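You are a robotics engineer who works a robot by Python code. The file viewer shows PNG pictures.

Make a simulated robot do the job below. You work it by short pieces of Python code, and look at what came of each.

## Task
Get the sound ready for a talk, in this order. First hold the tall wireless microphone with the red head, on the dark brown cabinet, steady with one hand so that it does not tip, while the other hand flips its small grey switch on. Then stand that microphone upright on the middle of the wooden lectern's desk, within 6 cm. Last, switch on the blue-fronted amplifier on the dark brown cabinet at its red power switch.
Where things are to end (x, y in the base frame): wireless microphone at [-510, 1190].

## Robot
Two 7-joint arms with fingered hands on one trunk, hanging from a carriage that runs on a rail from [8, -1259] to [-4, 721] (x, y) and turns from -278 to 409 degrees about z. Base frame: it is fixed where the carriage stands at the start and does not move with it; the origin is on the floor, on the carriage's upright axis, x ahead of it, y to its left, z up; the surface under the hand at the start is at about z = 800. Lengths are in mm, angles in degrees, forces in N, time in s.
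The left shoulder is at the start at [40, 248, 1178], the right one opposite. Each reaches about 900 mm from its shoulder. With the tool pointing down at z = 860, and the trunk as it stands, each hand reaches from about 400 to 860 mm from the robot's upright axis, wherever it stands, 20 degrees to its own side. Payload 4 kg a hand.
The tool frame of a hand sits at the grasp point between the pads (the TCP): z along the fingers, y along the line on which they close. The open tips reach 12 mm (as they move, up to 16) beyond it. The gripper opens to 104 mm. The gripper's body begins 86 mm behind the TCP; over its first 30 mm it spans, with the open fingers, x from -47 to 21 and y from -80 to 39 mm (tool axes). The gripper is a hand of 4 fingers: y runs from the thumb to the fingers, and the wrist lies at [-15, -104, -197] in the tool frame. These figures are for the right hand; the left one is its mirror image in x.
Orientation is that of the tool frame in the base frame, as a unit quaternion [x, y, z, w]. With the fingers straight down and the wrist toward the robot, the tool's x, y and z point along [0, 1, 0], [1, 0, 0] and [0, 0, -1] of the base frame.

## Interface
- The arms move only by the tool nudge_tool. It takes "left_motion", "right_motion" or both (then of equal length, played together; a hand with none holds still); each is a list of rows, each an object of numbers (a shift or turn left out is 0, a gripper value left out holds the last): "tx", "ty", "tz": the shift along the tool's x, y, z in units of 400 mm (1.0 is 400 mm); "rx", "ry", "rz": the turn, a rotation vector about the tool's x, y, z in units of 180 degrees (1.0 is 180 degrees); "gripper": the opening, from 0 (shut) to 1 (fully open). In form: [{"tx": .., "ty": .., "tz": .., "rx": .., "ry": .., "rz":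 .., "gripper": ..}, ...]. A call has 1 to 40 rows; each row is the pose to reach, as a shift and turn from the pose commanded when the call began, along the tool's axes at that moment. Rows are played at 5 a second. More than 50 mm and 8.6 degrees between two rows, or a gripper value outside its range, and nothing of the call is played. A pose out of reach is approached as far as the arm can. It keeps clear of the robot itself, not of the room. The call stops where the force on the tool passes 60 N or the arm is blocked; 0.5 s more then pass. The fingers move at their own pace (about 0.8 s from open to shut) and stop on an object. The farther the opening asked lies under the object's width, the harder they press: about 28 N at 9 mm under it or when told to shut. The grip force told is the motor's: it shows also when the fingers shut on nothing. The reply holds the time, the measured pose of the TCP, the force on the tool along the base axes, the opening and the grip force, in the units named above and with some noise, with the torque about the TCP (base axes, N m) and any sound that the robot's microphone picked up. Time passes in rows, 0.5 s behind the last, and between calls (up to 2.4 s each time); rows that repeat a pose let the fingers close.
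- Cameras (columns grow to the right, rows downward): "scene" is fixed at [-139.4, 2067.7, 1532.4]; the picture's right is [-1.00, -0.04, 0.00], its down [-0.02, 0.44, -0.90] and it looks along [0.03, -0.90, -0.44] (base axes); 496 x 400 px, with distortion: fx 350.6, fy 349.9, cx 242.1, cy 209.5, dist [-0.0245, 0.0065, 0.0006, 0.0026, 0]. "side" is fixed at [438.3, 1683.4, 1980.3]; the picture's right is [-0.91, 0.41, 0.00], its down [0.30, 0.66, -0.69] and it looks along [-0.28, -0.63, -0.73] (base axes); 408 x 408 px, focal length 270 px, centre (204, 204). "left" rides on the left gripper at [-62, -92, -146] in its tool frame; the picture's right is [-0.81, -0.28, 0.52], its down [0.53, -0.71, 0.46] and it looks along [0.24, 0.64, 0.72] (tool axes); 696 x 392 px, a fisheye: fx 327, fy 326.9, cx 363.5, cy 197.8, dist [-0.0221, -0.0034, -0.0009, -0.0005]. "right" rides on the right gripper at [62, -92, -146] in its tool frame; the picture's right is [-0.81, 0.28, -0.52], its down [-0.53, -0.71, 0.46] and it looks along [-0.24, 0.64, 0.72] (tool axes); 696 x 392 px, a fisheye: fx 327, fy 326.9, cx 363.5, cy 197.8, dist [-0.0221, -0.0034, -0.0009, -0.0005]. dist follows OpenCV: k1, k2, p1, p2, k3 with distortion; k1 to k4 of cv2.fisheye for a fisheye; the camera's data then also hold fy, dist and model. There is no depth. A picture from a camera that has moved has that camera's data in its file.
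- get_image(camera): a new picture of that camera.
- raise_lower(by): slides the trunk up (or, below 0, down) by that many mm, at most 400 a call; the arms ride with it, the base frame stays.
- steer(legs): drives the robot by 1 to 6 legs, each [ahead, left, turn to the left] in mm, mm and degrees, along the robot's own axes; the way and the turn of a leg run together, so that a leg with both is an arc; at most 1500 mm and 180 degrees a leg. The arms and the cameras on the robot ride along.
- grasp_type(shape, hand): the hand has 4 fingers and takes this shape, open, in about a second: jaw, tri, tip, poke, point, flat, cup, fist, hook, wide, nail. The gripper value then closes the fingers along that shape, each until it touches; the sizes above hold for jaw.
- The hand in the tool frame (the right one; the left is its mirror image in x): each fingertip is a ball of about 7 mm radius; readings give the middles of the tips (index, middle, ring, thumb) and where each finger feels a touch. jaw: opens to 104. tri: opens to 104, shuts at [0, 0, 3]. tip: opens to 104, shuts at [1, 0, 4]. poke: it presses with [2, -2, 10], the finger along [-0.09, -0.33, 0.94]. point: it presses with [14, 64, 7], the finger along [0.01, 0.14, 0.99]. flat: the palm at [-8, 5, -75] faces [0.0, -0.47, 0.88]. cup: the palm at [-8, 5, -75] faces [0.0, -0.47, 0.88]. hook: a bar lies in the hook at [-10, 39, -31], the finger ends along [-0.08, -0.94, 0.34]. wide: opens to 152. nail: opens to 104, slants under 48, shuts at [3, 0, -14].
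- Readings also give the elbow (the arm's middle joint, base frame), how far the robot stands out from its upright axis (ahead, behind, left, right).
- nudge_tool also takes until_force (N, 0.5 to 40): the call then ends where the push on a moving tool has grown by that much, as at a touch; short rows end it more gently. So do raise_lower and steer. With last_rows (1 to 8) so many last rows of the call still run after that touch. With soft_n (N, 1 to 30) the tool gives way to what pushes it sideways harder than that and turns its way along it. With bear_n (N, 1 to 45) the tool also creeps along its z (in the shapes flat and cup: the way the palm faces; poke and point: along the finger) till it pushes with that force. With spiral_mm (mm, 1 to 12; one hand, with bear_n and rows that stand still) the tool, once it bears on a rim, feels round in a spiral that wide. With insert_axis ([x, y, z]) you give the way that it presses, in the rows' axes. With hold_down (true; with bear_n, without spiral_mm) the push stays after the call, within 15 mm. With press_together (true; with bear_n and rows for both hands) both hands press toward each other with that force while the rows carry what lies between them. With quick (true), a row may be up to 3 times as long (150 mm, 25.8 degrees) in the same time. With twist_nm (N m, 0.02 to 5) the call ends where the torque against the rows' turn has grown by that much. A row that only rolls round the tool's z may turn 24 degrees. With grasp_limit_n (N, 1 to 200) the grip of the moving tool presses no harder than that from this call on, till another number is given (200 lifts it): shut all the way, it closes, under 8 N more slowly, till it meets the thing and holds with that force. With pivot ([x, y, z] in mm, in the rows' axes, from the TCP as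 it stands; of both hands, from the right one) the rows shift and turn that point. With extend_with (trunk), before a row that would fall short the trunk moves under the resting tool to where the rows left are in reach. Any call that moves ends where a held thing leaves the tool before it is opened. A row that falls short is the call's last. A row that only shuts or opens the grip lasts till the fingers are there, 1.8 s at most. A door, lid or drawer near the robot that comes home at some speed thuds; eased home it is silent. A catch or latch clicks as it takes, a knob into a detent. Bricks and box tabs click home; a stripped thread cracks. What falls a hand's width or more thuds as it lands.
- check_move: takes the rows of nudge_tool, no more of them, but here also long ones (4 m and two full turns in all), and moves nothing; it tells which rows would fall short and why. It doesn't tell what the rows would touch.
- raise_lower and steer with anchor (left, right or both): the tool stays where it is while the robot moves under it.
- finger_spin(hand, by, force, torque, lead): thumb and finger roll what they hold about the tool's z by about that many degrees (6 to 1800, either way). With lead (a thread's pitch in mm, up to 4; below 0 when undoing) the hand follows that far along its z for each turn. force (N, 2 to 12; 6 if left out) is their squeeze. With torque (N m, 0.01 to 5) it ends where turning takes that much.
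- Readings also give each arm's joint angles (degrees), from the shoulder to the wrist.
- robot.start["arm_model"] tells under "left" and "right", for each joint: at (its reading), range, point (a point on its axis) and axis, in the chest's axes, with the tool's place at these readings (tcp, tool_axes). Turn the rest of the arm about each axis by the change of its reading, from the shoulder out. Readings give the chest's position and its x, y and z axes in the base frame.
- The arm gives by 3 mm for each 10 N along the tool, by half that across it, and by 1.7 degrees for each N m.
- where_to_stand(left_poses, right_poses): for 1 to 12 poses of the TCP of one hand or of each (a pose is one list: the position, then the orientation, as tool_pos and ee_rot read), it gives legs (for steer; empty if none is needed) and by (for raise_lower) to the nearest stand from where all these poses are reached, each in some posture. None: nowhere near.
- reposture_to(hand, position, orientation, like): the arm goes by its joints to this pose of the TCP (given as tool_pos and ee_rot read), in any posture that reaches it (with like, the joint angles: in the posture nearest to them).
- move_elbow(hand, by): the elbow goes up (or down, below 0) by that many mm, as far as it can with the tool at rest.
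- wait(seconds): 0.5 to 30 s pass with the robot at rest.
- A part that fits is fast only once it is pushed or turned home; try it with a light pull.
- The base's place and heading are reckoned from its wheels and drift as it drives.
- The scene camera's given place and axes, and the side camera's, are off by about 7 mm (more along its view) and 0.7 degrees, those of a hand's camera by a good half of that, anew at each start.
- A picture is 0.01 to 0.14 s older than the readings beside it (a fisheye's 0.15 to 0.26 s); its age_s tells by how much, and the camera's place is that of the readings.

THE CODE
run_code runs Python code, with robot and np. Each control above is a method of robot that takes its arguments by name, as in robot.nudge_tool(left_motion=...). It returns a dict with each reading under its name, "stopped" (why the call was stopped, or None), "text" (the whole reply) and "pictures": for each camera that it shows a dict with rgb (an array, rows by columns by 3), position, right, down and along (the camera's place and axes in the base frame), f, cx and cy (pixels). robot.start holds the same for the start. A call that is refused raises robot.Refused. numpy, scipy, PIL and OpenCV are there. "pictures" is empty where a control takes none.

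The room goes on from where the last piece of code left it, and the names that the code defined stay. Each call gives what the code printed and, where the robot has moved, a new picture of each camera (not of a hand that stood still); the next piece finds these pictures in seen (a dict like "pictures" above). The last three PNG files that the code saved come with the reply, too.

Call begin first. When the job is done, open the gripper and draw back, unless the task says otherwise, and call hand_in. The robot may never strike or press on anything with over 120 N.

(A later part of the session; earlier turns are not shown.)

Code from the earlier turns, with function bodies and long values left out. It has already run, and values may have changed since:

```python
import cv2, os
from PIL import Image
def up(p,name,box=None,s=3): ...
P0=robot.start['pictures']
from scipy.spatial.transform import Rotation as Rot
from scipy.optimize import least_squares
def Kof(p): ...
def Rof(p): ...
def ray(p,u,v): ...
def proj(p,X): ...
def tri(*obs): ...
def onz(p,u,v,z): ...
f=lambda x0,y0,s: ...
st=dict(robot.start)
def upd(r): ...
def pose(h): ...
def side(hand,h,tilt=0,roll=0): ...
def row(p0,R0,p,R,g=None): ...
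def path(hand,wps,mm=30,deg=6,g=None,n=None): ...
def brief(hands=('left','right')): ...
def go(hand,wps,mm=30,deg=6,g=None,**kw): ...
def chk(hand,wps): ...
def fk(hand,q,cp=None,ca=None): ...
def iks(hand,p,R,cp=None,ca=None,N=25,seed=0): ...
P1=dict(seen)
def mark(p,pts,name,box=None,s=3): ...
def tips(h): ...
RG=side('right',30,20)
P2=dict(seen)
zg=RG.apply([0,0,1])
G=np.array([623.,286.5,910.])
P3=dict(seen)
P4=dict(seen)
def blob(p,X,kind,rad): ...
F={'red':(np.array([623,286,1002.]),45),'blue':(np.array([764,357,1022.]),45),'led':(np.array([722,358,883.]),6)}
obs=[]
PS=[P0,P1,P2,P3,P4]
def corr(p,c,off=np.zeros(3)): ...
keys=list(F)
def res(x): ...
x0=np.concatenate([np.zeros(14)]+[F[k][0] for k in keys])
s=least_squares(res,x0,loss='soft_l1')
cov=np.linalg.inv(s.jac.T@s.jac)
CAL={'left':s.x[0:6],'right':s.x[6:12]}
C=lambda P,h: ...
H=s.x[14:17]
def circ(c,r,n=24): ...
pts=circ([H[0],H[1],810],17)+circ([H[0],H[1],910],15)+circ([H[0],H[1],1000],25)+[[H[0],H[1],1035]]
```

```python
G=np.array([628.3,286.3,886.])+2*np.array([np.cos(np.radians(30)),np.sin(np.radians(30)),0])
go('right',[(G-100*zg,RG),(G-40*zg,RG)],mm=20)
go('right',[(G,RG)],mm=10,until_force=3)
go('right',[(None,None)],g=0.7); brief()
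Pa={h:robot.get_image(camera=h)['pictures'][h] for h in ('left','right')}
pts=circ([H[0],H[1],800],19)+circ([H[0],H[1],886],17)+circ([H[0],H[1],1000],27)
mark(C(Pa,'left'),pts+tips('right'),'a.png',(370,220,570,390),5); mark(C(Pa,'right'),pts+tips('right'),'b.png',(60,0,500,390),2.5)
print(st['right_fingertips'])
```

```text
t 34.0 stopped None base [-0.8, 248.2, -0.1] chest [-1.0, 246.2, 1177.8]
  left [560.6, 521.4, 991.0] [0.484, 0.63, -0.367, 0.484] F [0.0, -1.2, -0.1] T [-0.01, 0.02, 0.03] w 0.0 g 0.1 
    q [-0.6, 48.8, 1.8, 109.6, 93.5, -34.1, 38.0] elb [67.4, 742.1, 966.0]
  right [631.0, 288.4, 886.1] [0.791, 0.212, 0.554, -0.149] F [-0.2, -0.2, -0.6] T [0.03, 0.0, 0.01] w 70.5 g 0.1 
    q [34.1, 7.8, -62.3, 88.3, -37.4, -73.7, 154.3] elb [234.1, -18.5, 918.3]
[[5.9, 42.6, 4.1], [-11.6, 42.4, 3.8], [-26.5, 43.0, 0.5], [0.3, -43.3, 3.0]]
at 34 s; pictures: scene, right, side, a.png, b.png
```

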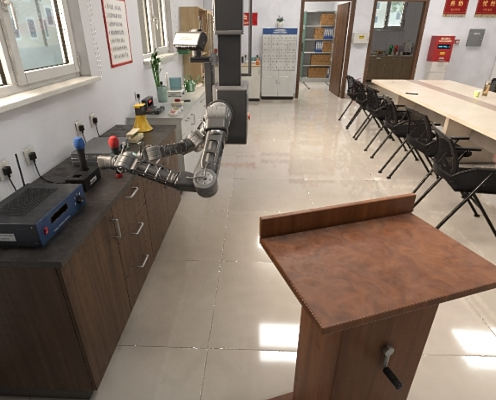

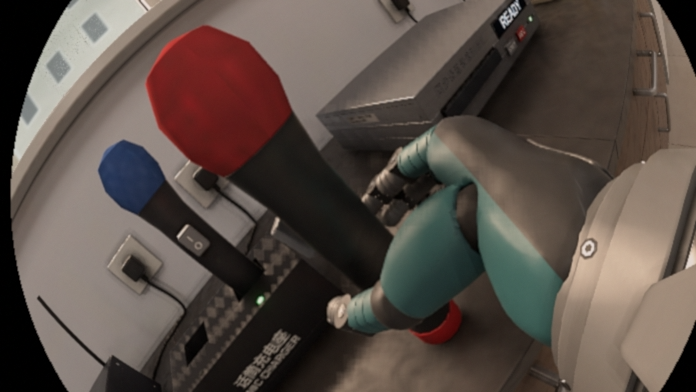

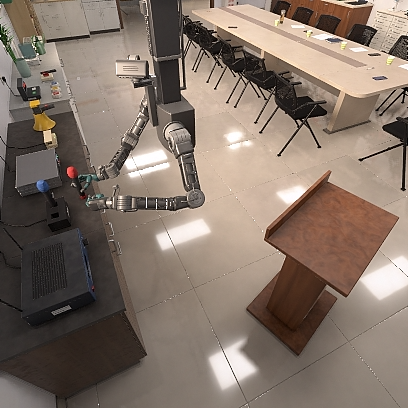

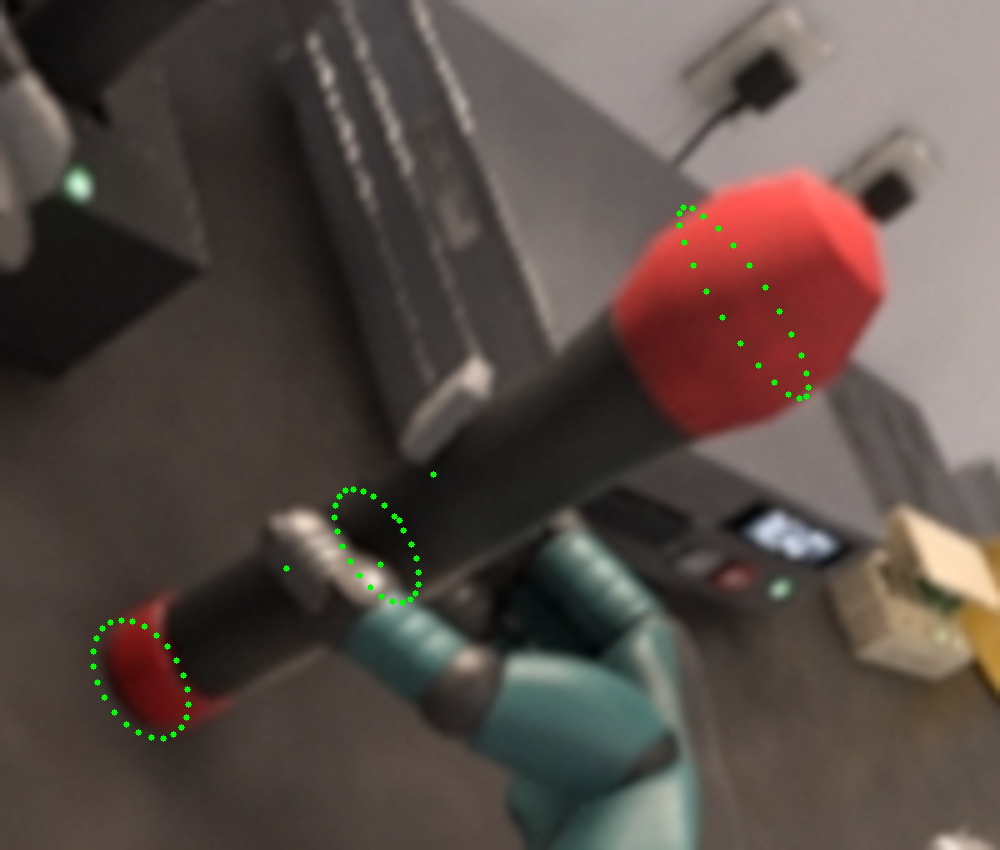

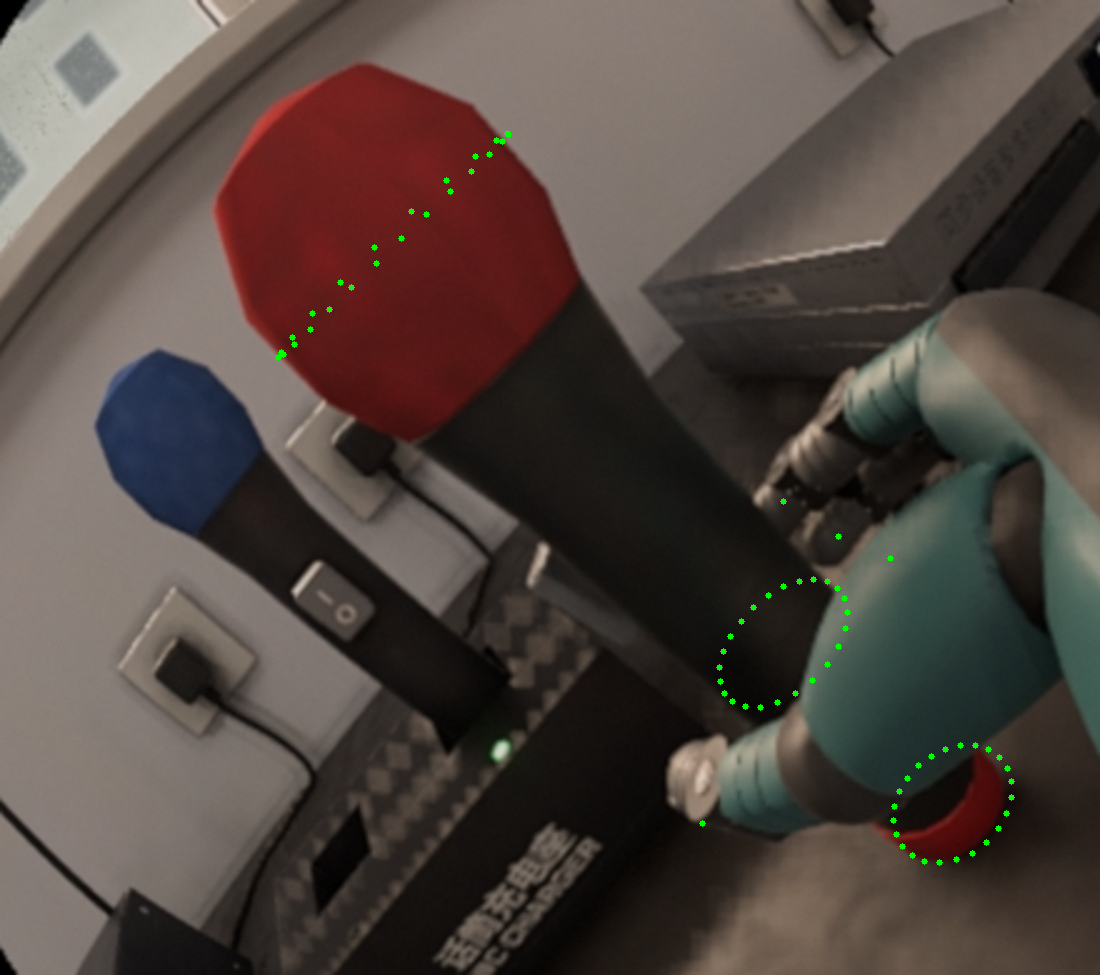

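```python
def grip(hand,vals,**kw):
    return upd(robot.nudge_tool(**{hand+'_motion':[{'gripper':float(v)} for v in vals]},**kw))
r=grip('right',[0.58,0.48,0.43,0.43]); brief(['right']); print(r['right_fingertips'])
r=grip('right',[0.39,0.35,0.31,0.27,0.2,0.1,0,0,0]); print(r['text'])
```

```text
t 35.7 stopped None base [-0.8, 248.2, -0.1] chest [-1.0, 246.2, 1177.8]
  right [631.1, 288.4, 886.1] [0.791, 0.212, 0.554, -0.149] F [0.8, 0.2, 0.4] T [-0.01, 0.0, 0.03] w 44.6 g 0.0 
    q [34.1, 7.8, -62.3, 88.3, -37.4, -73.7, 154.3] elb [234.1, -18.5, 918.3]
[[6.3, 29.0, 4.0], [-10.9, 30.1, 3.9], [-27.2, 29.9, 0.0], [-0.5, -28.2, 2.9]]
time_s: 37.5
left_tool_pos: [560.5, 521.5, 991.1]
left_ee_rot: [0.484, 0.63, -0.367, 0.484]
left_contact_force: [-0.5, 0.6, 0.4]
left_mean force: [-0.16, 0.19, 0.1]
left_ft_torque: [-0.03, 0.0, 0.0]
left_width: 0.0
left_grasp_force: 0.2
left_shape: poke
left_fingertips: [[-2.6, 0.6, 2.8], [8.9, -4.4, -46.7], [25.0, -7.3, -55.7], [-5.8, -2.7, -40.5]]
left_joint angles: [-0.6, 48.8, 1.8, 109.6, 93.5, -34.1, 38.0]
left_elbow: [67.4, 742.1, 966.0]
right_tool_pos: [630.7, 288.7, 885.9]
right_ee_rot: [0.789, 0.212, 0.556, -0.149]
right_contact_force: [-1.1, 0.8, -0.3]
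right_mean force: [0.31, 0.21, -0.17]
right_ft_torque: [0.09, -0.16, 0.03]
right_width: 13.9
right_grasp_force: 22.1
right_shape: jaw
right_fingertips: [[4.1, 8.9, 1.5], [-10.7, 9.5, 1.0], [-26.4, 19.4, -0.8], [1.6, 0.2, -3.2]]
right_touch: [-, -, [-29.7, 16.0, -3.4], [-2.1, -11.8, -29.3]]
right_joint angles: [34.0, 7.8, -62.4, 88.2, -37.7, -73.5, 154.7]
right_elbow: [230.5, -18.8, 917.1]
right joints allow a turn about the tool's z of: [80.0, -230.0]
trunk travel left (down, up): [-300.0, 463.0]
robot x, y, heading: [-0.8, 248.2, -0.1]
stands out: [650.0, 94.0, 570.0, 337.0]
chest position: [-1.0, 246.3, 1177.8]
chest axes: [[1.0, 0.0001, -0.0001], [-0.0001, 1.0, 0.0], [0.0001, 0.0, 1.0]]
stopped in row 5 (right hand): the held thing left the tool; the commanded pose is now the measured one
at 37 s; pictures: scene, right, side
```

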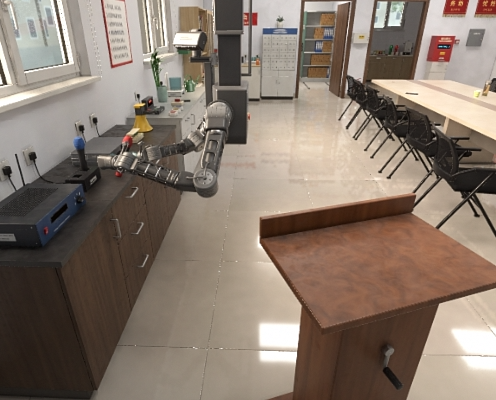

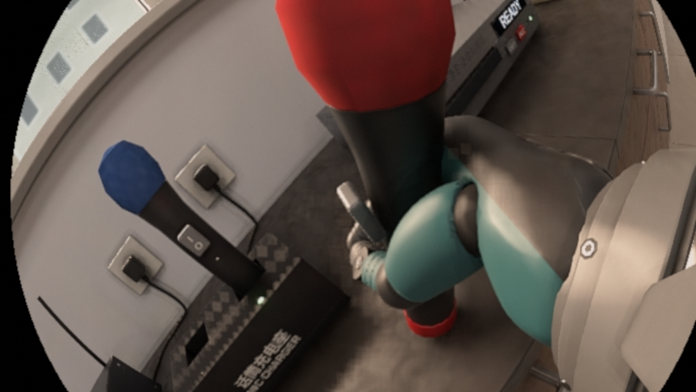

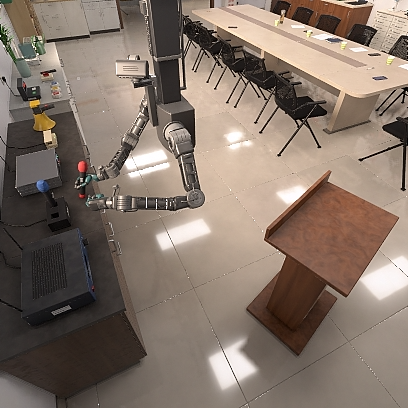

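```python
r=upd(robot.wait(seconds=1)); print(r['text'])
Pb={h:robot.get_image(camera=h)['pictures'][h] for h in ('left','right','scene','side')}
mark(C(Pb,'left'),tips('right'),'a.png',(370,220,600,392),5); mark(C(Pb,'right'),tips('right'),'b.png',(200,0,640,392),2.5)
up(Pb['side'],'c.png',(50,140,130,220),10)
```

```text
time_s: 38.5
left_tool_pos: [560.5, 521.4, 991.0]
left_ee_rot: [0.484, 0.63, -0.367, 0.484]
left_contact_force: [-0.2, -0.8, -0.5]
left_mean force: [-0.01, 0.28, -0.21]
left_ft_torque: [-0.02, 0.02, 0.02]
left_width: 0.0
left_grasp_force: 0.0
left_shape: poke
left_fingertips: [[-2.6, 0.6, 2.8], [8.9, -4.4, -46.7], [25.0, -7.3, -55.7], [-5.8, -2.7, -40.5]]
left_joint angles: [-0.6, 48.8, 1.8, 109.6, 93.5, -34.1, 38.0]
left_elbow: [67.4, 742.1, 966.0]
right_tool_pos: [630.4, 287.4, 885.2]
right_ee_rot: [0.791, 0.212, 0.555, -0.148]
right_contact_force: [-0.5, -0.5, -0.4]
right_mean force: [-0.36, -0.15, -0.09]
right_ft_torque: [0.03, -0.07, -0.01]
right_width: 16.5
right_grasp_force: 0.1
right_shape: jaw
right_fingertips: [[5.3, 14.4, 2.8], [-10.4, 15.9, 2.9], [-27.2, 20.7, -0.5], [0.4, -12.9, 1.6]]
right_touch: [-, -, -, [13.9, -16.7, -67.4]]
right_joint angles: [33.9, 7.8, -62.3, 88.3, -37.5, -73.7, 154.5]
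right_elbow: [230.5, -18.8, 917.1]
trunk travel left (down, up): [-300.0, 463.0]
robot x, y, heading: [-0.8, 248.2, -0.1]
stands out: [654.0, 94.0, 570.0, 338.0]
chest position: [-1.1, 246.2, 1177.8]
chest axes: [[1.0, 0.0001, -0.0001], [-0.0001, 1.0, 0.0], [0.0001, 0.0, 1.0]]
at 39 s; pictures: scene, right, side, a.png, b.png, c.png
```

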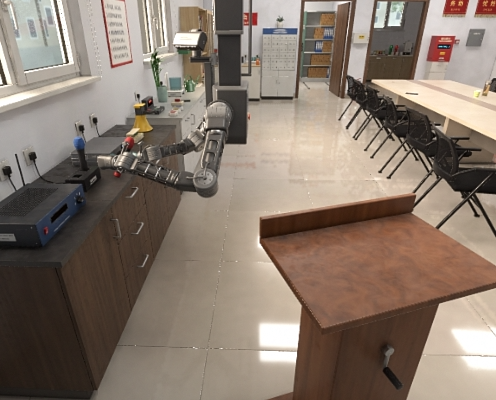

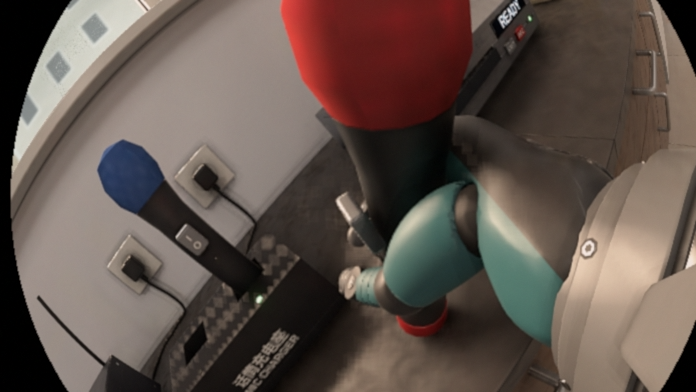

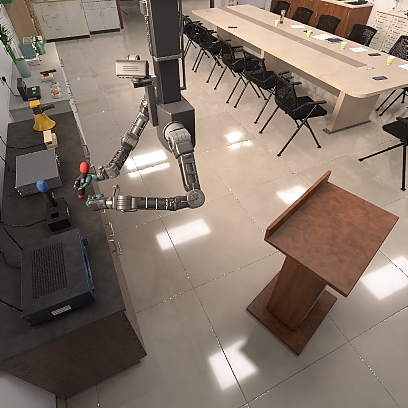

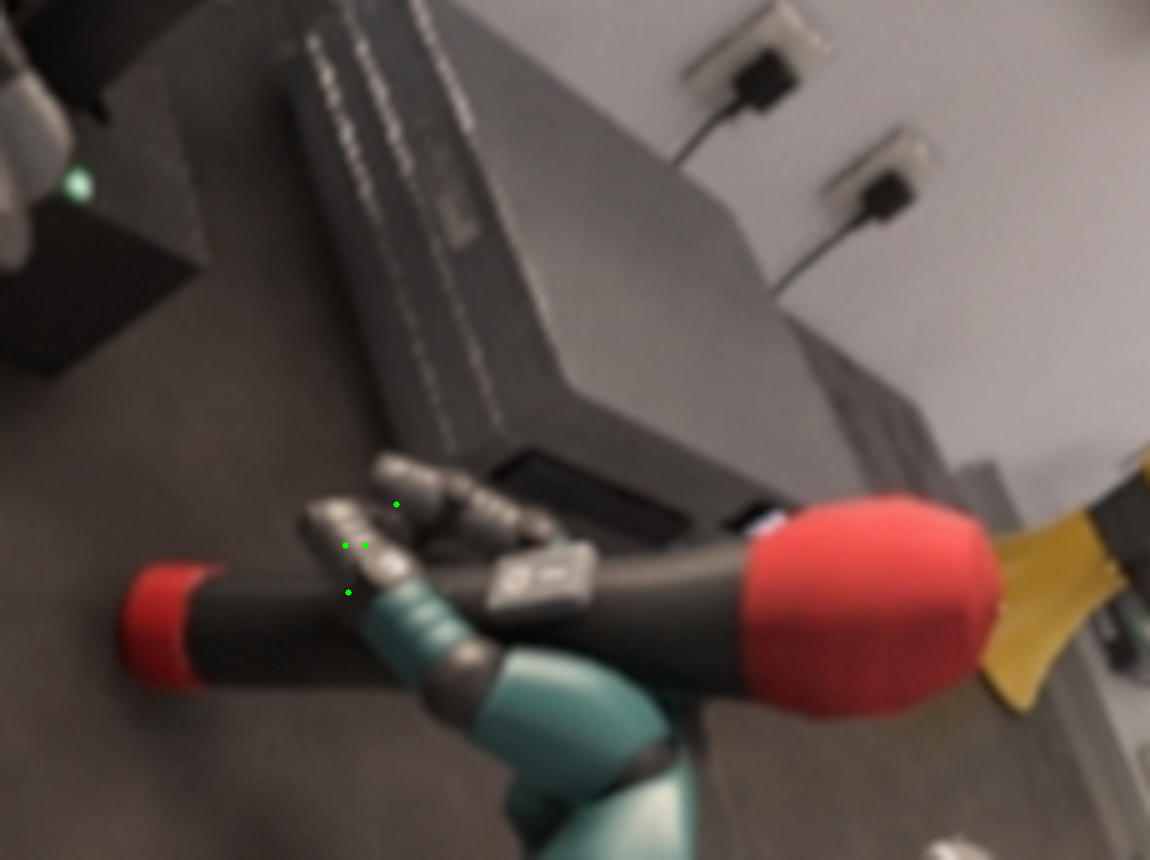

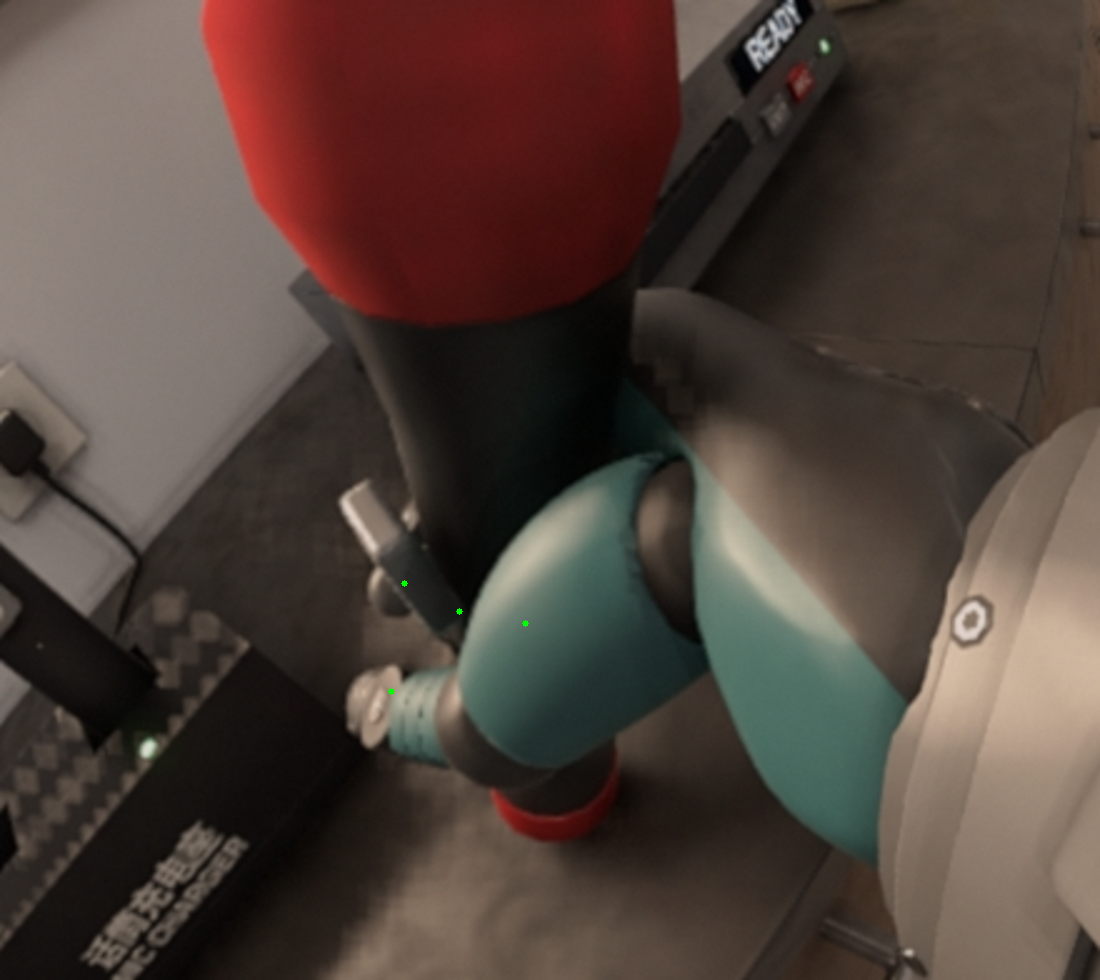

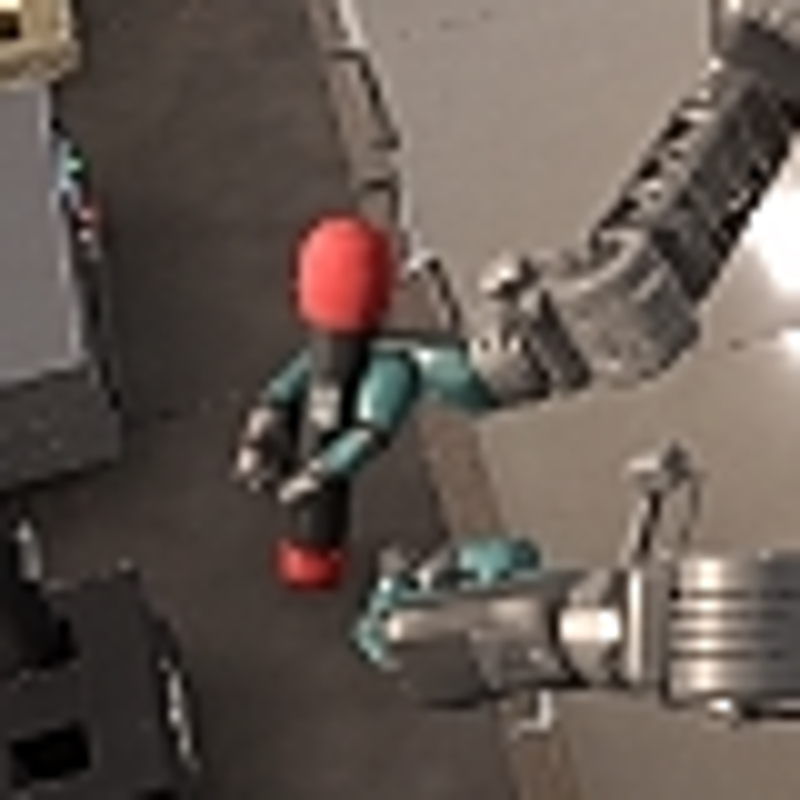

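```python
def redmask(p):
    im=p['rgb'].astype(float); r,g,b=im[...,0],im[...,1],im[...,2]
    return (r>1.7*g+5)&(r>1.6*b+5)&(r>45)
def rays(p,uv):
    uv=np.asarray(uv,float); xd=(uv[:,0]-p['cx'])/p['f']; yd=(uv[:,1]-p['cy'])/p['fy']; td=np.hypot(xd,yd); k=p['dist']; t=td.copy()
    for _ in range(15): t=td/(1+k[0]*t**2+k[1]*t**4+k[2]*t**6+k[3]*t**8)
    d=np.stack([np.sin(t)*xd/td,np.sin(t)*yd/td,np.cos(t)],1); return d@Rof(p)
def linedist(p,uv,B,d):
    # distance of each pixel ray from the axis (signed) and the station along the axis
    r=rays(p,uv); n=np.cross(r,d); nn=np.linalg.norm(n,axis=1); w=p['position']-B
    dist=(n@w)/nn; b=r@d; s=((w@d)-b*(r@w))/(1-b*b)
    return dist,s
ga=f(370,220,5); gb=f(200,0,2.5)
l,r_=C(Pb,'left'),C(Pb,'right')
# pairs of silhouette points (one on either side)
Lp=[(ga(200,565),ga(200,690)),(ga(270,578),ga(270,687)),(ga(745,543),ga(745,695)),(ga(885,496),ga(850,717))]
Rp=[(gb(492,795),gb(620,770)),(gb(340,312),gb(637,275)),(gb(205,20),gb(680,90))]
def e(x):
    B=x[:3]; d=np.array([x[3],x[4],1]); d/=np.linalg.norm(d); out=[]
    for p,prs in ((l,Lp),(r_,Rp)):
        for a,b in prs:
            ds,s=linedist(p,[a,b],B,d); out.append(ds.sum()/2)
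    out+=list((proj(l,B+199*d)-blob(l,np.array([570,220,980.]),'red',80)[0])*.7)
    return np.array(out)
s=least_squares(e,[628,286,808,-.3,-.3]); B=s.x[:3]; d=np.array([s.x[3],s.x[4],1]); d/=np.linalg.norm(d)
print(B,d*100,np.degrees(np.arccos(d[2])),np.degrees(np.arctan2(d[1],d[0])),s.fun)
for p,prs in ((l,Lp),(r_,Rp)):
    for a,b in prs: print(linedist(p,[a,b],B,d))
p,R=pose('right'); Bt=R.inv().apply(B-p); dt=R.inv().apply(d); print('tool',Bt,dt*100)
for x in (-28,-11,0,6,20): print(x,Bt+dt*(x-Bt[0])/dt[0],(x-Bt[0])/dt[0])
print(tri((l,*ga(542,578)),(r_,*gb(400,560))))
```

```text
[641.2 284.  809.1] [-41.3 -18.6  89.2] 26.933386596206248 -155.76335656518074 [-0.4  0.5  0.2 -0.1  0.1 -0.3  0.3  0.   0.1]
(array([-18.6,  17.7]), array([11.8, 14.5]))
(array([-15. ,  15.9]), array([34.8, 36.9]))
(array([-18.5,  18.8]), array([168.3, 169.1]))
(array([-26. ,  25.8]), array([203.6, 195.6]))
(array([-19.5,  19.7]), array([-9.6, -1.8]))
(array([-20.8,  20.2]), array([163.1, 161.9]))
(array([-25.8,  26.3]), array([206.5, 189. ]))
tool [-68.9   8.2  33.1] [ 68.5  -4.4 -72.7]
-28 [-28.    5.6 -10.4] 59.754360192222954
-11 [-11.    4.5 -28.4] 84.57763043324918
0 [  0.    3.8 -40.1] 100.63974647156027
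6 [  6.    3.4 -46.5] 109.4009006742754
20 [ 20.    2.5 -61.3] 129.84359381394407
(array([594.3, 285.3, 924.1]), [array([-1.7,  2.1]), array([-0.6, -0.7])])
at 39 s; pictures: none, as the robot has not moved
```

```python
ax=np.cross(d,[0,0,1]); ax/=np.linalg.norm(ax)
dn=np.cross(ax,d); dn=dn if dn[2]<0 else -dn
Pv=B+19*dn; print(Pv)
def swing(hand,Pv,ax,angs):
    p,R=pose(hand); out=[]
    for a in angs:
        Q=Rot.from_rotvec(ax*np.radians(a)); out.append((Pv+Q.apply(p-Pv),Q*R))
    return out
w=swing('right',Pv,ax,[9,18,27]); print([x[0] for x in w]); chk('right',w)
r=upd(robot.nudge_tool(right_motion=path('right',swing('right',Pv,ax,np.linspace(1,12,12)),n=1),until_force=6)); brief(['right']); print(r.get('right_touch'),r['right_fingertips'])
Pb={h:robot.get_image(camera=h)['pictures'][h] for h in ('left','right')}
Q=Rot.from_rotvec(ax*np.radians(12)); B2=Pv+Q.apply(B-Pv); d2=Q.apply(d)
mark(C(Pb,'left'),[B2+s*d2 for s in range(0,231,10)],'a.png',(370,220,600,392),4)
```

```text
[625.7 277.  800.5]
[array([642.4, 292.8, 882.8]), array([653.9, 298. , 878.4]), array([664.6, 302.8, 872.1])]
every row is in reach
right fingertips at the last pose, as now bent (base frame): [[679.0, 293.0, 873.0], [668.0, 287.0, 862.0], [657.0, 279.0, 853.0], [657.0, 322.0, 871.0]]
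t 41.7 stopped None base [-0.8, 248.2, -0.1] chest [-1.0, 246.1, 1177.8]
  right [647.2, 295.5, 881.5] [0.845, 0.222, 0.467, -0.135] F [0.1, -0.2, 0.9] T [0.01, -0.04, -0.02] w 21.3 g 0.0 
    q [37.7, 3.4, -58.6, 84.4, -26.4, -77.9, 141.4] elb [251.0, 4.9, 930.5]
None [[6.5, 17.0, 3.7], [-11.3, 18.3, 3.5], [-27.5, 18.6, 0.4], [0.4, -17.9, 1.7]]
at 42 s; pictures: scene, right, side, a.png
```

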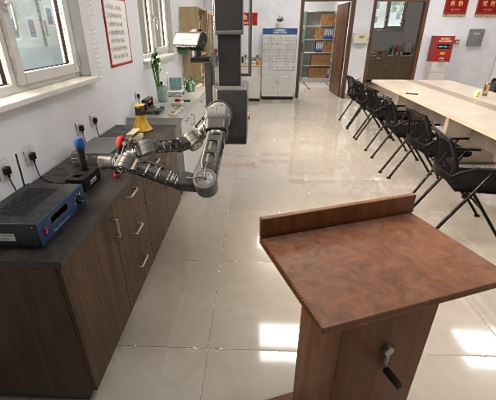

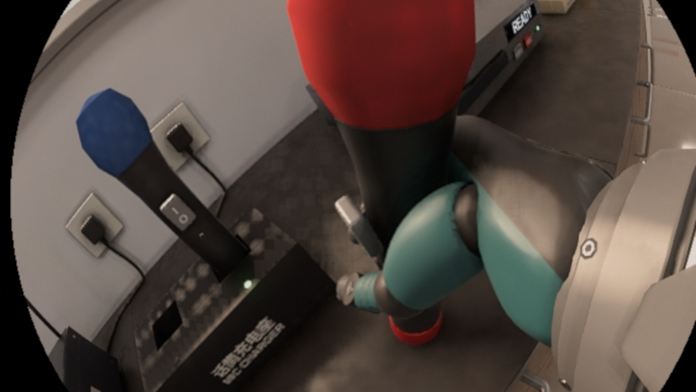

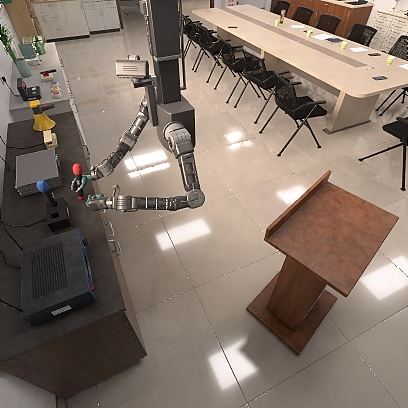

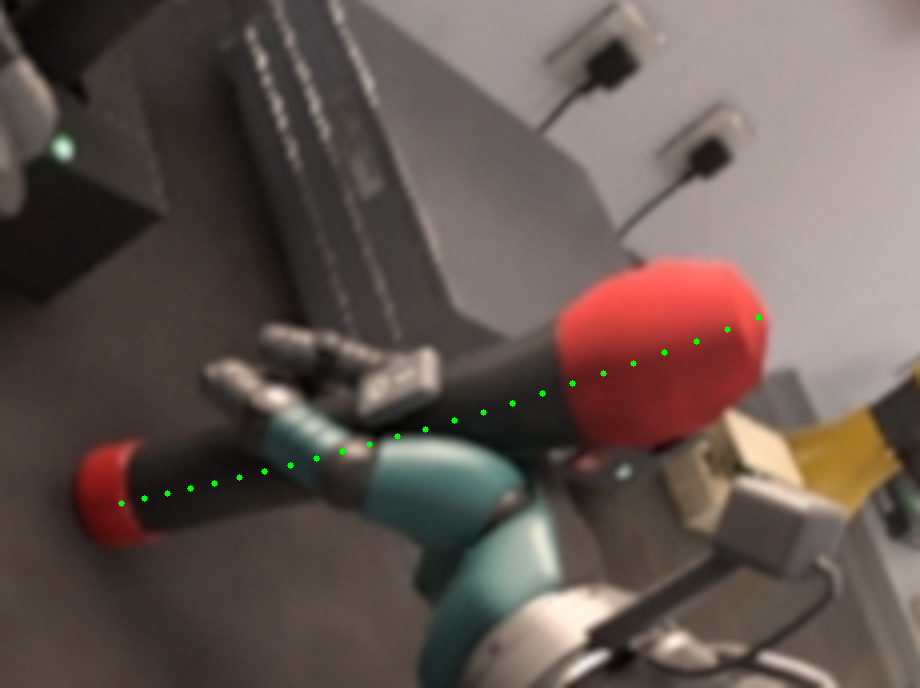

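```python
from scipy.spatial import ConvexHull
from skimage import measure if False else None
```

```text
Traceback (most recent call last):
  File "code20", line 2
    from skimage import measure if False else None
                                ^^
SyntaxError: invalid syntax
at 42 s; pictures: none, as the robot has not moved
```

```python
from scipy.spatial import ConvexHull
def projs(p,X):
    c=(np.asarray(X)-p['position'])@Rof(p).T; r=np.hypot(c[:,0],c[:,1]); t=np.arctan2(r,c[:,2]); k=p['dist']
    td=t*(1+k[0]*t**2+k[1]*t**4+k[2]*t**6+k[3]*t**8)
    return np.stack([p['cx']+p['f']*td*c[:,0]/r,p['cy']+p['fy']*td*c[:,1]/r],1)
def surf(B,d,prof,n=40):
    u=np.cross(d,[1,0,0.]); u/=np.linalg.norm(u); v=np.cross(d,u); a=np.linspace(0,2*np.pi,n,endpoint=False)
    return np.concatenate([B+s*d+r*(np.outer(np.cos(a),u)+np.outer(np.sin(a),v)) for s,r in prof])
HEAD=[(166,20.5),(188,26.3),(207,26),(223,19),(229,6)]; RING=[(0,19),(15,19)]
def edgepts(p,X,marg=14):
    im=cv2.resize(p['rgb'].astype(np.float32),None,fx=3,fy=3,interpolation=cv2.INTER_LINEAR); sc=im[...,0]-(im[...,1]+im[...,2])*.5*1.25
    uv=(projs(p,X)+.5)*3-.5; m=np.zeros(sc.shape,np.uint8); cv2.fillConvexPoly(m,cv2.convexHull(uv.astype(np.int32)),1)
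    m=cv2.dilate(m,np.ones((marg*6+1,marg*6+1),np.uint8))>0
    if not m.any(): return None
    loc=cv2.dilate(np.maximum(sc,0),np.ones((13,13),np.uint8))
    k=((sc>0.5*loc)&(sc>14)&m&(im[...,0]>1.45*im[...,1])).astype(np.uint8)
    cs,_=cv2.findContours(k,cv2.RETR_EXTERNAL,cv2.CHAIN_APPROX_NONE)
    if not cs: return None
    c=max(cs,key=cv2.contourArea)
    if cv2.contourArea(c)<150: return None
    hull=cv2.convexHull(c); c=c[:,0,:]
    keep=np.array([cv2.pointPolygonTest(hull,(float(a),float(b)),True)<1.5 for a,b in c])&(c[:,0]>3)&(c[:,1]>3)&(c[:,0]<k.shape[1]-4)&(c[:,1]<k.shape[0]-4)
    c=c[keep]; c=c[::max(1,len(c)//40)]
    return (c+.5)/3-.5
def hres(p,X,pts):
    eq=ConvexHull(projs(p,X)).equations; return (pts@eq[:,:2].T+eq[:,2]).max(1)
def vec(x): d=np.array([x[3],x[4],1.]); return x[:3],d/np.linalg.norm(d)
def fitmic(ps,B,d,show=None,zfix=None,parts=(0,1)):
    x=np.array([*B,d[0]/d[2],d[1]/d[2]])
    for it in range(2):
        E=[(p,pr,edgepts(p,surf(*vec(x),pr))) for p in ps for pr in [(HEAD,RING)[i] for i in parts]]; E=[e for e in E if e[2] is not None]
        s=least_squares(lambda x:np.concatenate([hres(p,surf(*vec(x),pr),q) for p,pr,q in E]),x,loss='cauchy',f_scale=1.0,x_scale=[1,1,1,.005,.005]); x=s.x
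    B,d=vec(x); print('B',B,'lean',round(np.degrees(np.arccos(d[2])),1),'toward',round(np.degrees(np.arctan2(d[1],d[0]))),'med res',round(float(np.median(np.abs(s.fun))),2),len(E))
    if show:
        ims=[]
        for p in ps:
            im=cv2.resize(p['rgb'],None,fx=3,fy=3,interpolation=cv2.INTER_CUBIC); al=[]
            for pr in (HEAD,RING):
                uv=(projs(p,surf(B,d,pr))+.5)*3-.5; al.append(uv); cv2.polylines(im,[cv2.convexHull(uv.astype(np.int32))],True,(0,255,0),1)
            al=np.concatenate(al); a=np.clip(al.min(0)-60,0,None).astype(int); b=(al.max(0)+60).astype(int); im=im[a[1]:b[1],a[0]:b[0]]
            if im.size: ims.append(cv2.resize(im,None,fx=700/max(im.shape[:2]),fy=700/max(im.shape[:2])))
        out=np.zeros((700,sum(i.shape[1] for i in ims),3),np.uint8); o=0
        for i in ims: out[:i.shape[0],o:o+i.shape[1]]=i; o+=i.shape[1]
        Image.fromarray(out).save(show)
    return B,d
# profile from the upright views
views=[C(P,h) for P in (P2,P3,P4,Pa) for h in ('left','right')]
B0=np.array([628.3,286.3,800]); ez=np.array([0,0,1.])
E=[(p,i,edgepts(p,surf(B0,ez,pr))) for p in views for i,pr in enumerate((HEAD,RING))]; E=[e for e in E if e[2] is not None]
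x0=np.concatenate([B0,np.ravel(HEAD),[19,15]])
def e(x):
    prs=(x[3:13].reshape(-1,2),[(0,x[13]),(x[14],x[13])])
    return np.concatenate([hres(p,surf(x[:3],ez,prs[i]),q) for p,i,q in E]+[(x-x0)/5])
s=least_squares(e,x0,loss='cauchy'); print(s.x,np.median(np.abs(s.fun)))
HEAD=[tuple(a) for a in s.x[3:13].reshape(-1,2)]; RING=[(0,s.x[13]),(s.x[14],s.x[13])]; B0=s.x[:3]
fitmic([C(Pa,'left'),C(Pa,'right')],B0,ez,'a.png')
B,d=fitmic([C(Pb,'left'),C(Pb,'right')],B2,d2,'b.png')
```

```text
[627.7 286.8 805.  168.4  20.4 183.9  25.7 203.6  25.7 221.3  17.8 227.1
   4.8  18.3  14.1] 0.42869276250924315
B [626.8 287.9 805. ] lean 0.2 toward -62 med res 0.51 4
B [638.8 297.  807.8] lean 15.9 toward -144 med res 0.71 4
at 42 s; pictures: a.png, b.png
```

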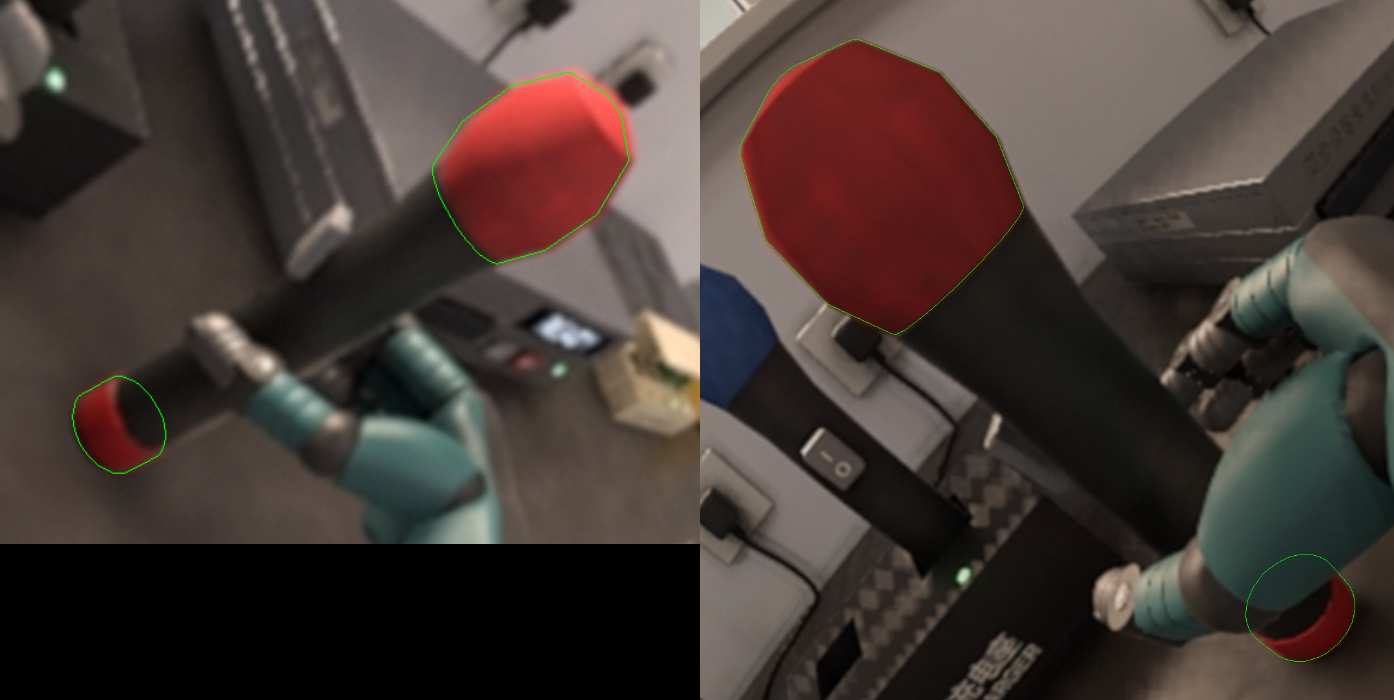

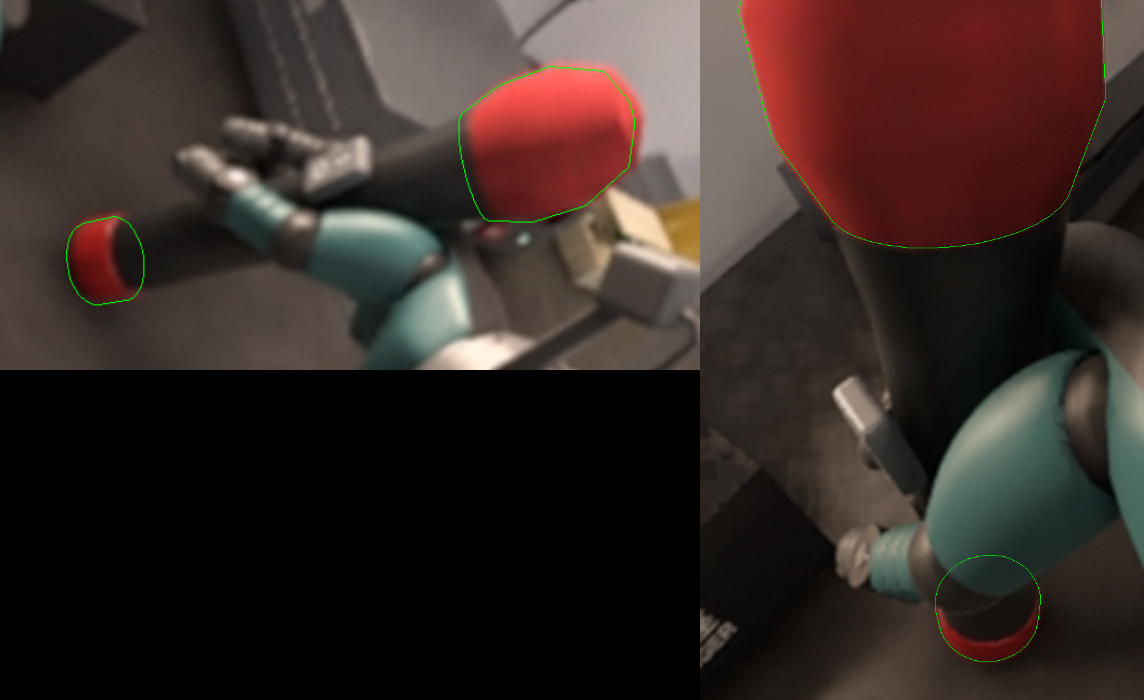

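```python
def both(): return {h:robot.get_image(camera=h)['pictures'][h] for h in ('left','right')}
ax=np.cross(d,[0,0,1]); ax/=np.linalg.norm(ax)
dn=np.cross(ax,d); dn=dn if dn[2]<0 else -dn
Pv=B+18.3*dn; print(Pv)
r=upd(robot.nudge_tool(right_motion=path('right',swing('right',Pv,ax,np.linspace(.6,13,22)),n=1),until_force=6)); 
r=upd(robot.wait(seconds=2)); brief(['right']); print(r.get('right_touch'),r['right_fingertips'])
Pb=both(); Q=Rot.from_rotvec(ax*np.radians(15))
B,d=fitmic([C(Pb,'left'),C(Pb,'right')],Pv+Q.apply(B-Pv),Q.apply(d),'a.png')
```

```text
[624.6 286.7 802.8]
t 48.7 stopped None base [-0.8, 248.2, -0.1] chest [-1.4, 246.5, 1179.5]
  right [659.6, 305.9, 874.0] [0.892, 0.239, 0.372, -0.097] F [-0.2, 0.5, 0.5] T [-0.01, -0.03, -0.03] w 18.9 g 0.1 
    q [45.4, -1.1, -59.8, 75.3, -15.6, -84.3, 132.2] elb [280.5, 32.7, 963.2]
[None, None, None, [-2.0, -20.8, -25.8]] [[6.5, 17.0, 3.7], [-11.3, 18.3, 3.5], [-27.5, 18.6, 0.4], [-0.1, -18.9, 2.9]]
B [641.2 297.8 802.3] lean 0.4 toward -123 med res 0.52 4
at 49 s; pictures: scene, right, side, a.png
```

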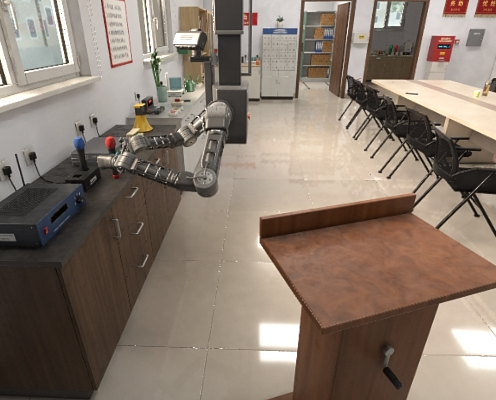

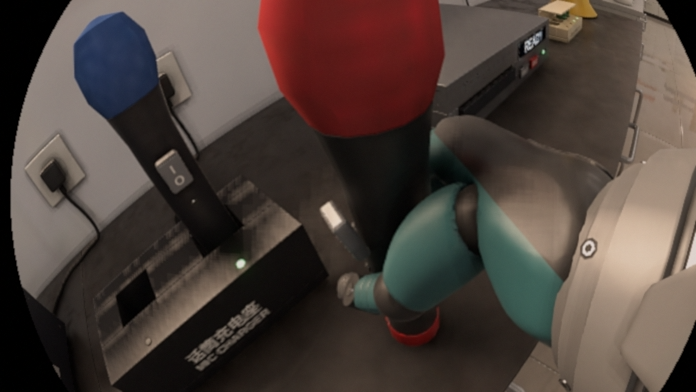

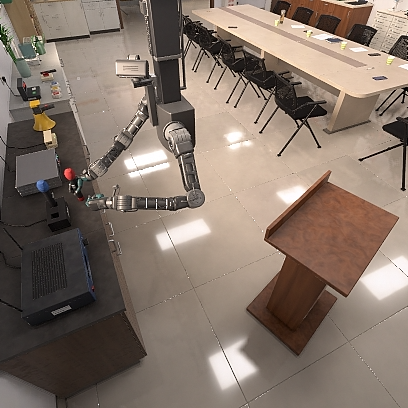

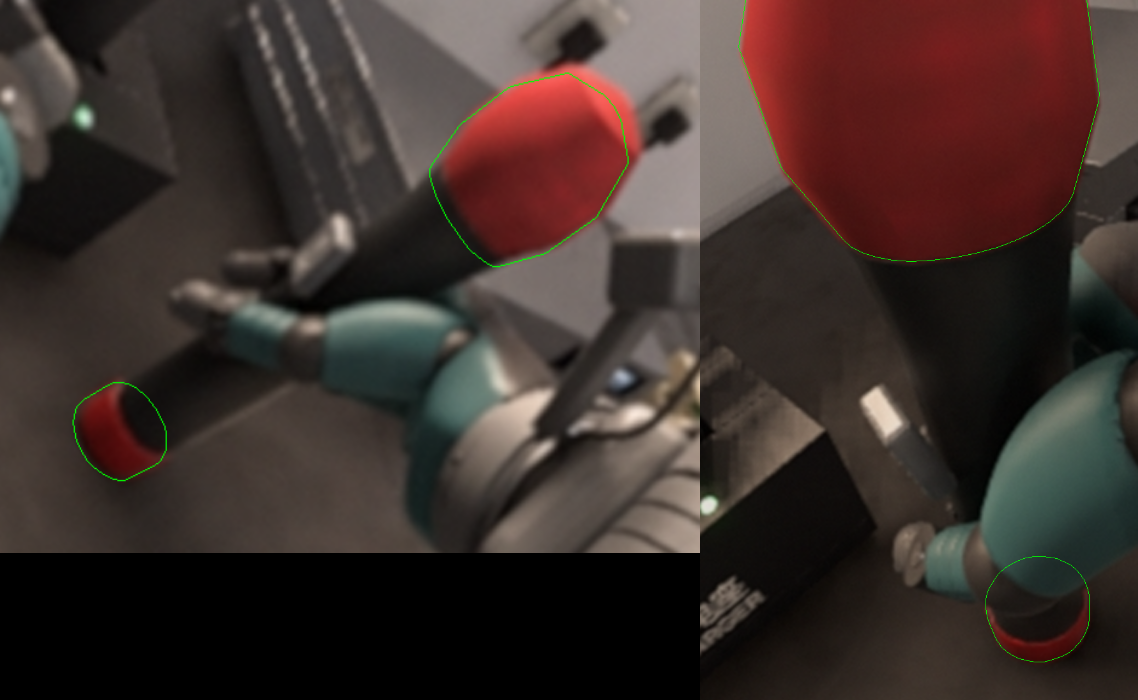

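```python
Pc=Pb; poseC=pose('right')
p,R=pose('right'); T=p+R.apply([-2.0,-20.8,-25.8]); print('touch',T,'from axis',T[:2]-B[:2],np.linalg.norm(T[:2]-B[:2]))
r=grip('right',[.24,.28,.32,.36,.42,.5,.6,.7,.8,.8]); r=upd(robot.wait(seconds=1)); brief(['right']); print(r.get('right_touch'),r['right_fingertips'])
Pd=both(); B,d=fitmic([C(Pd,'left'),C(Pd,'right')],B,d,'a.png')
```

```text
touch [632.1 314.2 890.7] from axis [-9.1 16.4] 18.75805092682131
t 59.0 stopped None base [-0.8, 248.2, -0.1] chest [-1.4, 246.4, 1179.5]
  right [659.6, 305.7, 874.0] [0.892, 0.239, 0.372, -0.097] F [0.1, 0.4, 0.0] T [0.0, 0.01, 0.0] w 85.4 g 0.0 
    q [45.4, -1.1, -59.8, 75.3, -15.6, -84.2, 132.2] elb [280.5, 32.7, 963.2]
None [[5.5, 48.0, 4.1], [-10.9, 49.6, 3.6], [-27.8, 49.4, 0.4], [-0.3, -49.7, 3.1]]
B [641.2 297.8 802.1] lean 0.2 toward -177 med res 0.57 4
at 59 s; pictures: scene, right, side, a.png
```

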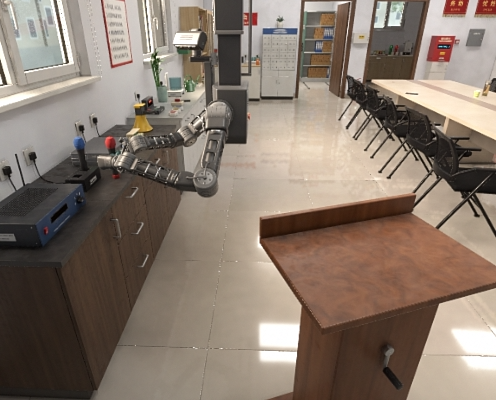

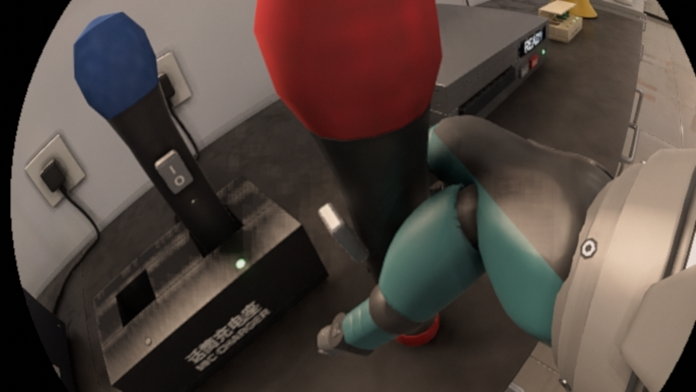

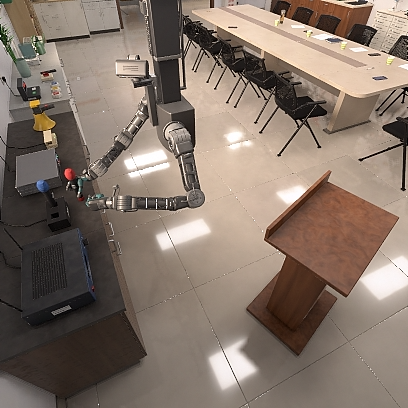

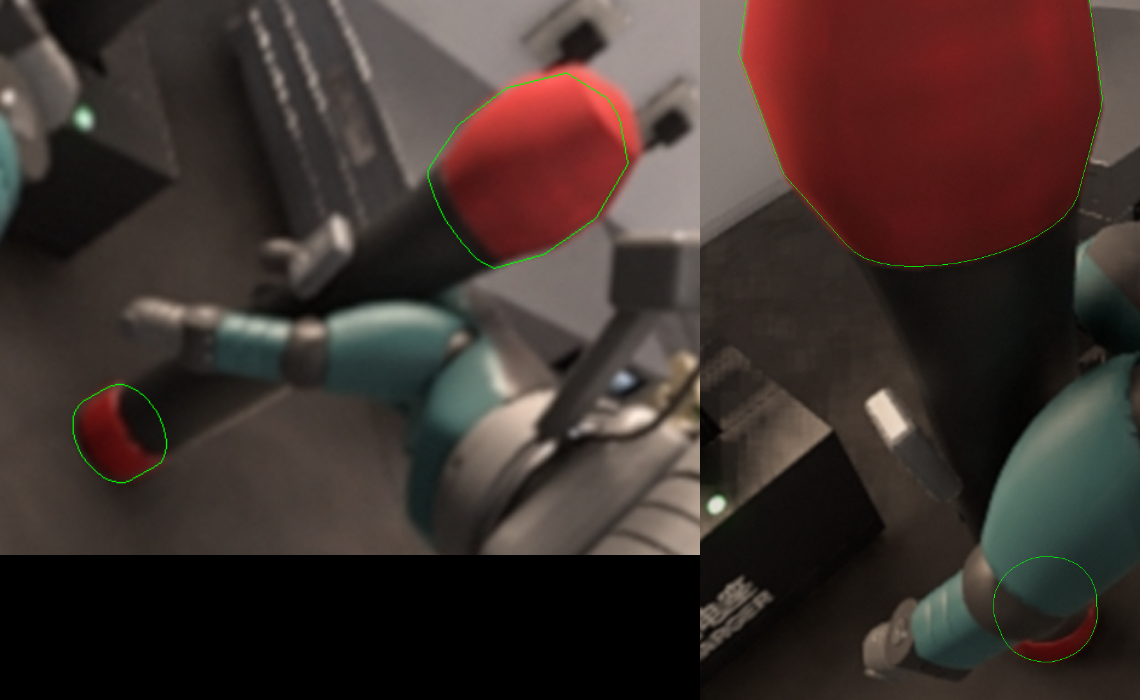

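```python
p,R=pose('right'); u=lambda h:np.array([np.cos(np.radians(h)),np.sin(np.radians(h)),0])
go('right',[(p-30*u(30),None),(p-80*u(30)+[0,0,10],None)],mm=8,g=0.8,until_force=4)
Pe=both()
go('right',[(np.array([641,298,890.])-90*u(35),side('right',35,20))],mm=15,deg=4,g=1.0)
Pf=both()
go('right',[(np.array([641,298,890.])-70*u(50),side('right',50,3))],mm=15,deg=4)
Pg=both(); brief(['right'])
for P in (Pe,Pf,Pg): fitmic([C(P,'left'),C(P,'right')],B,ez,'a.png')
```

```text
t 66.2 stopped None base [-0.8, 248.2, -0.1] chest [-1.2, 247.1, 1177.7]
  right [594.5, 244.6, 889.7] [0.658, 0.308, 0.621, -0.294] F [-0.1, -0.5, 0.1] T [0.02, 0.01, -0.01] w 98.0 g 0.1 
    q [21.8, 25.2, -55.3, 99.8, -51.8, -40.6, 172.6] elb [167.4, -116.6, 900.9]
B [640.2 296.7 803.5] lean 0.4 toward 168 med res 0.79 4
B [640.7 298.5 804.8] lean 0.7 toward -67 med res 0.55 4
B [639.5 298.7 807.2] lean 0.2 toward -97 med res 0.57 4
at 66 s; pictures: scene, right, side, a.png
```

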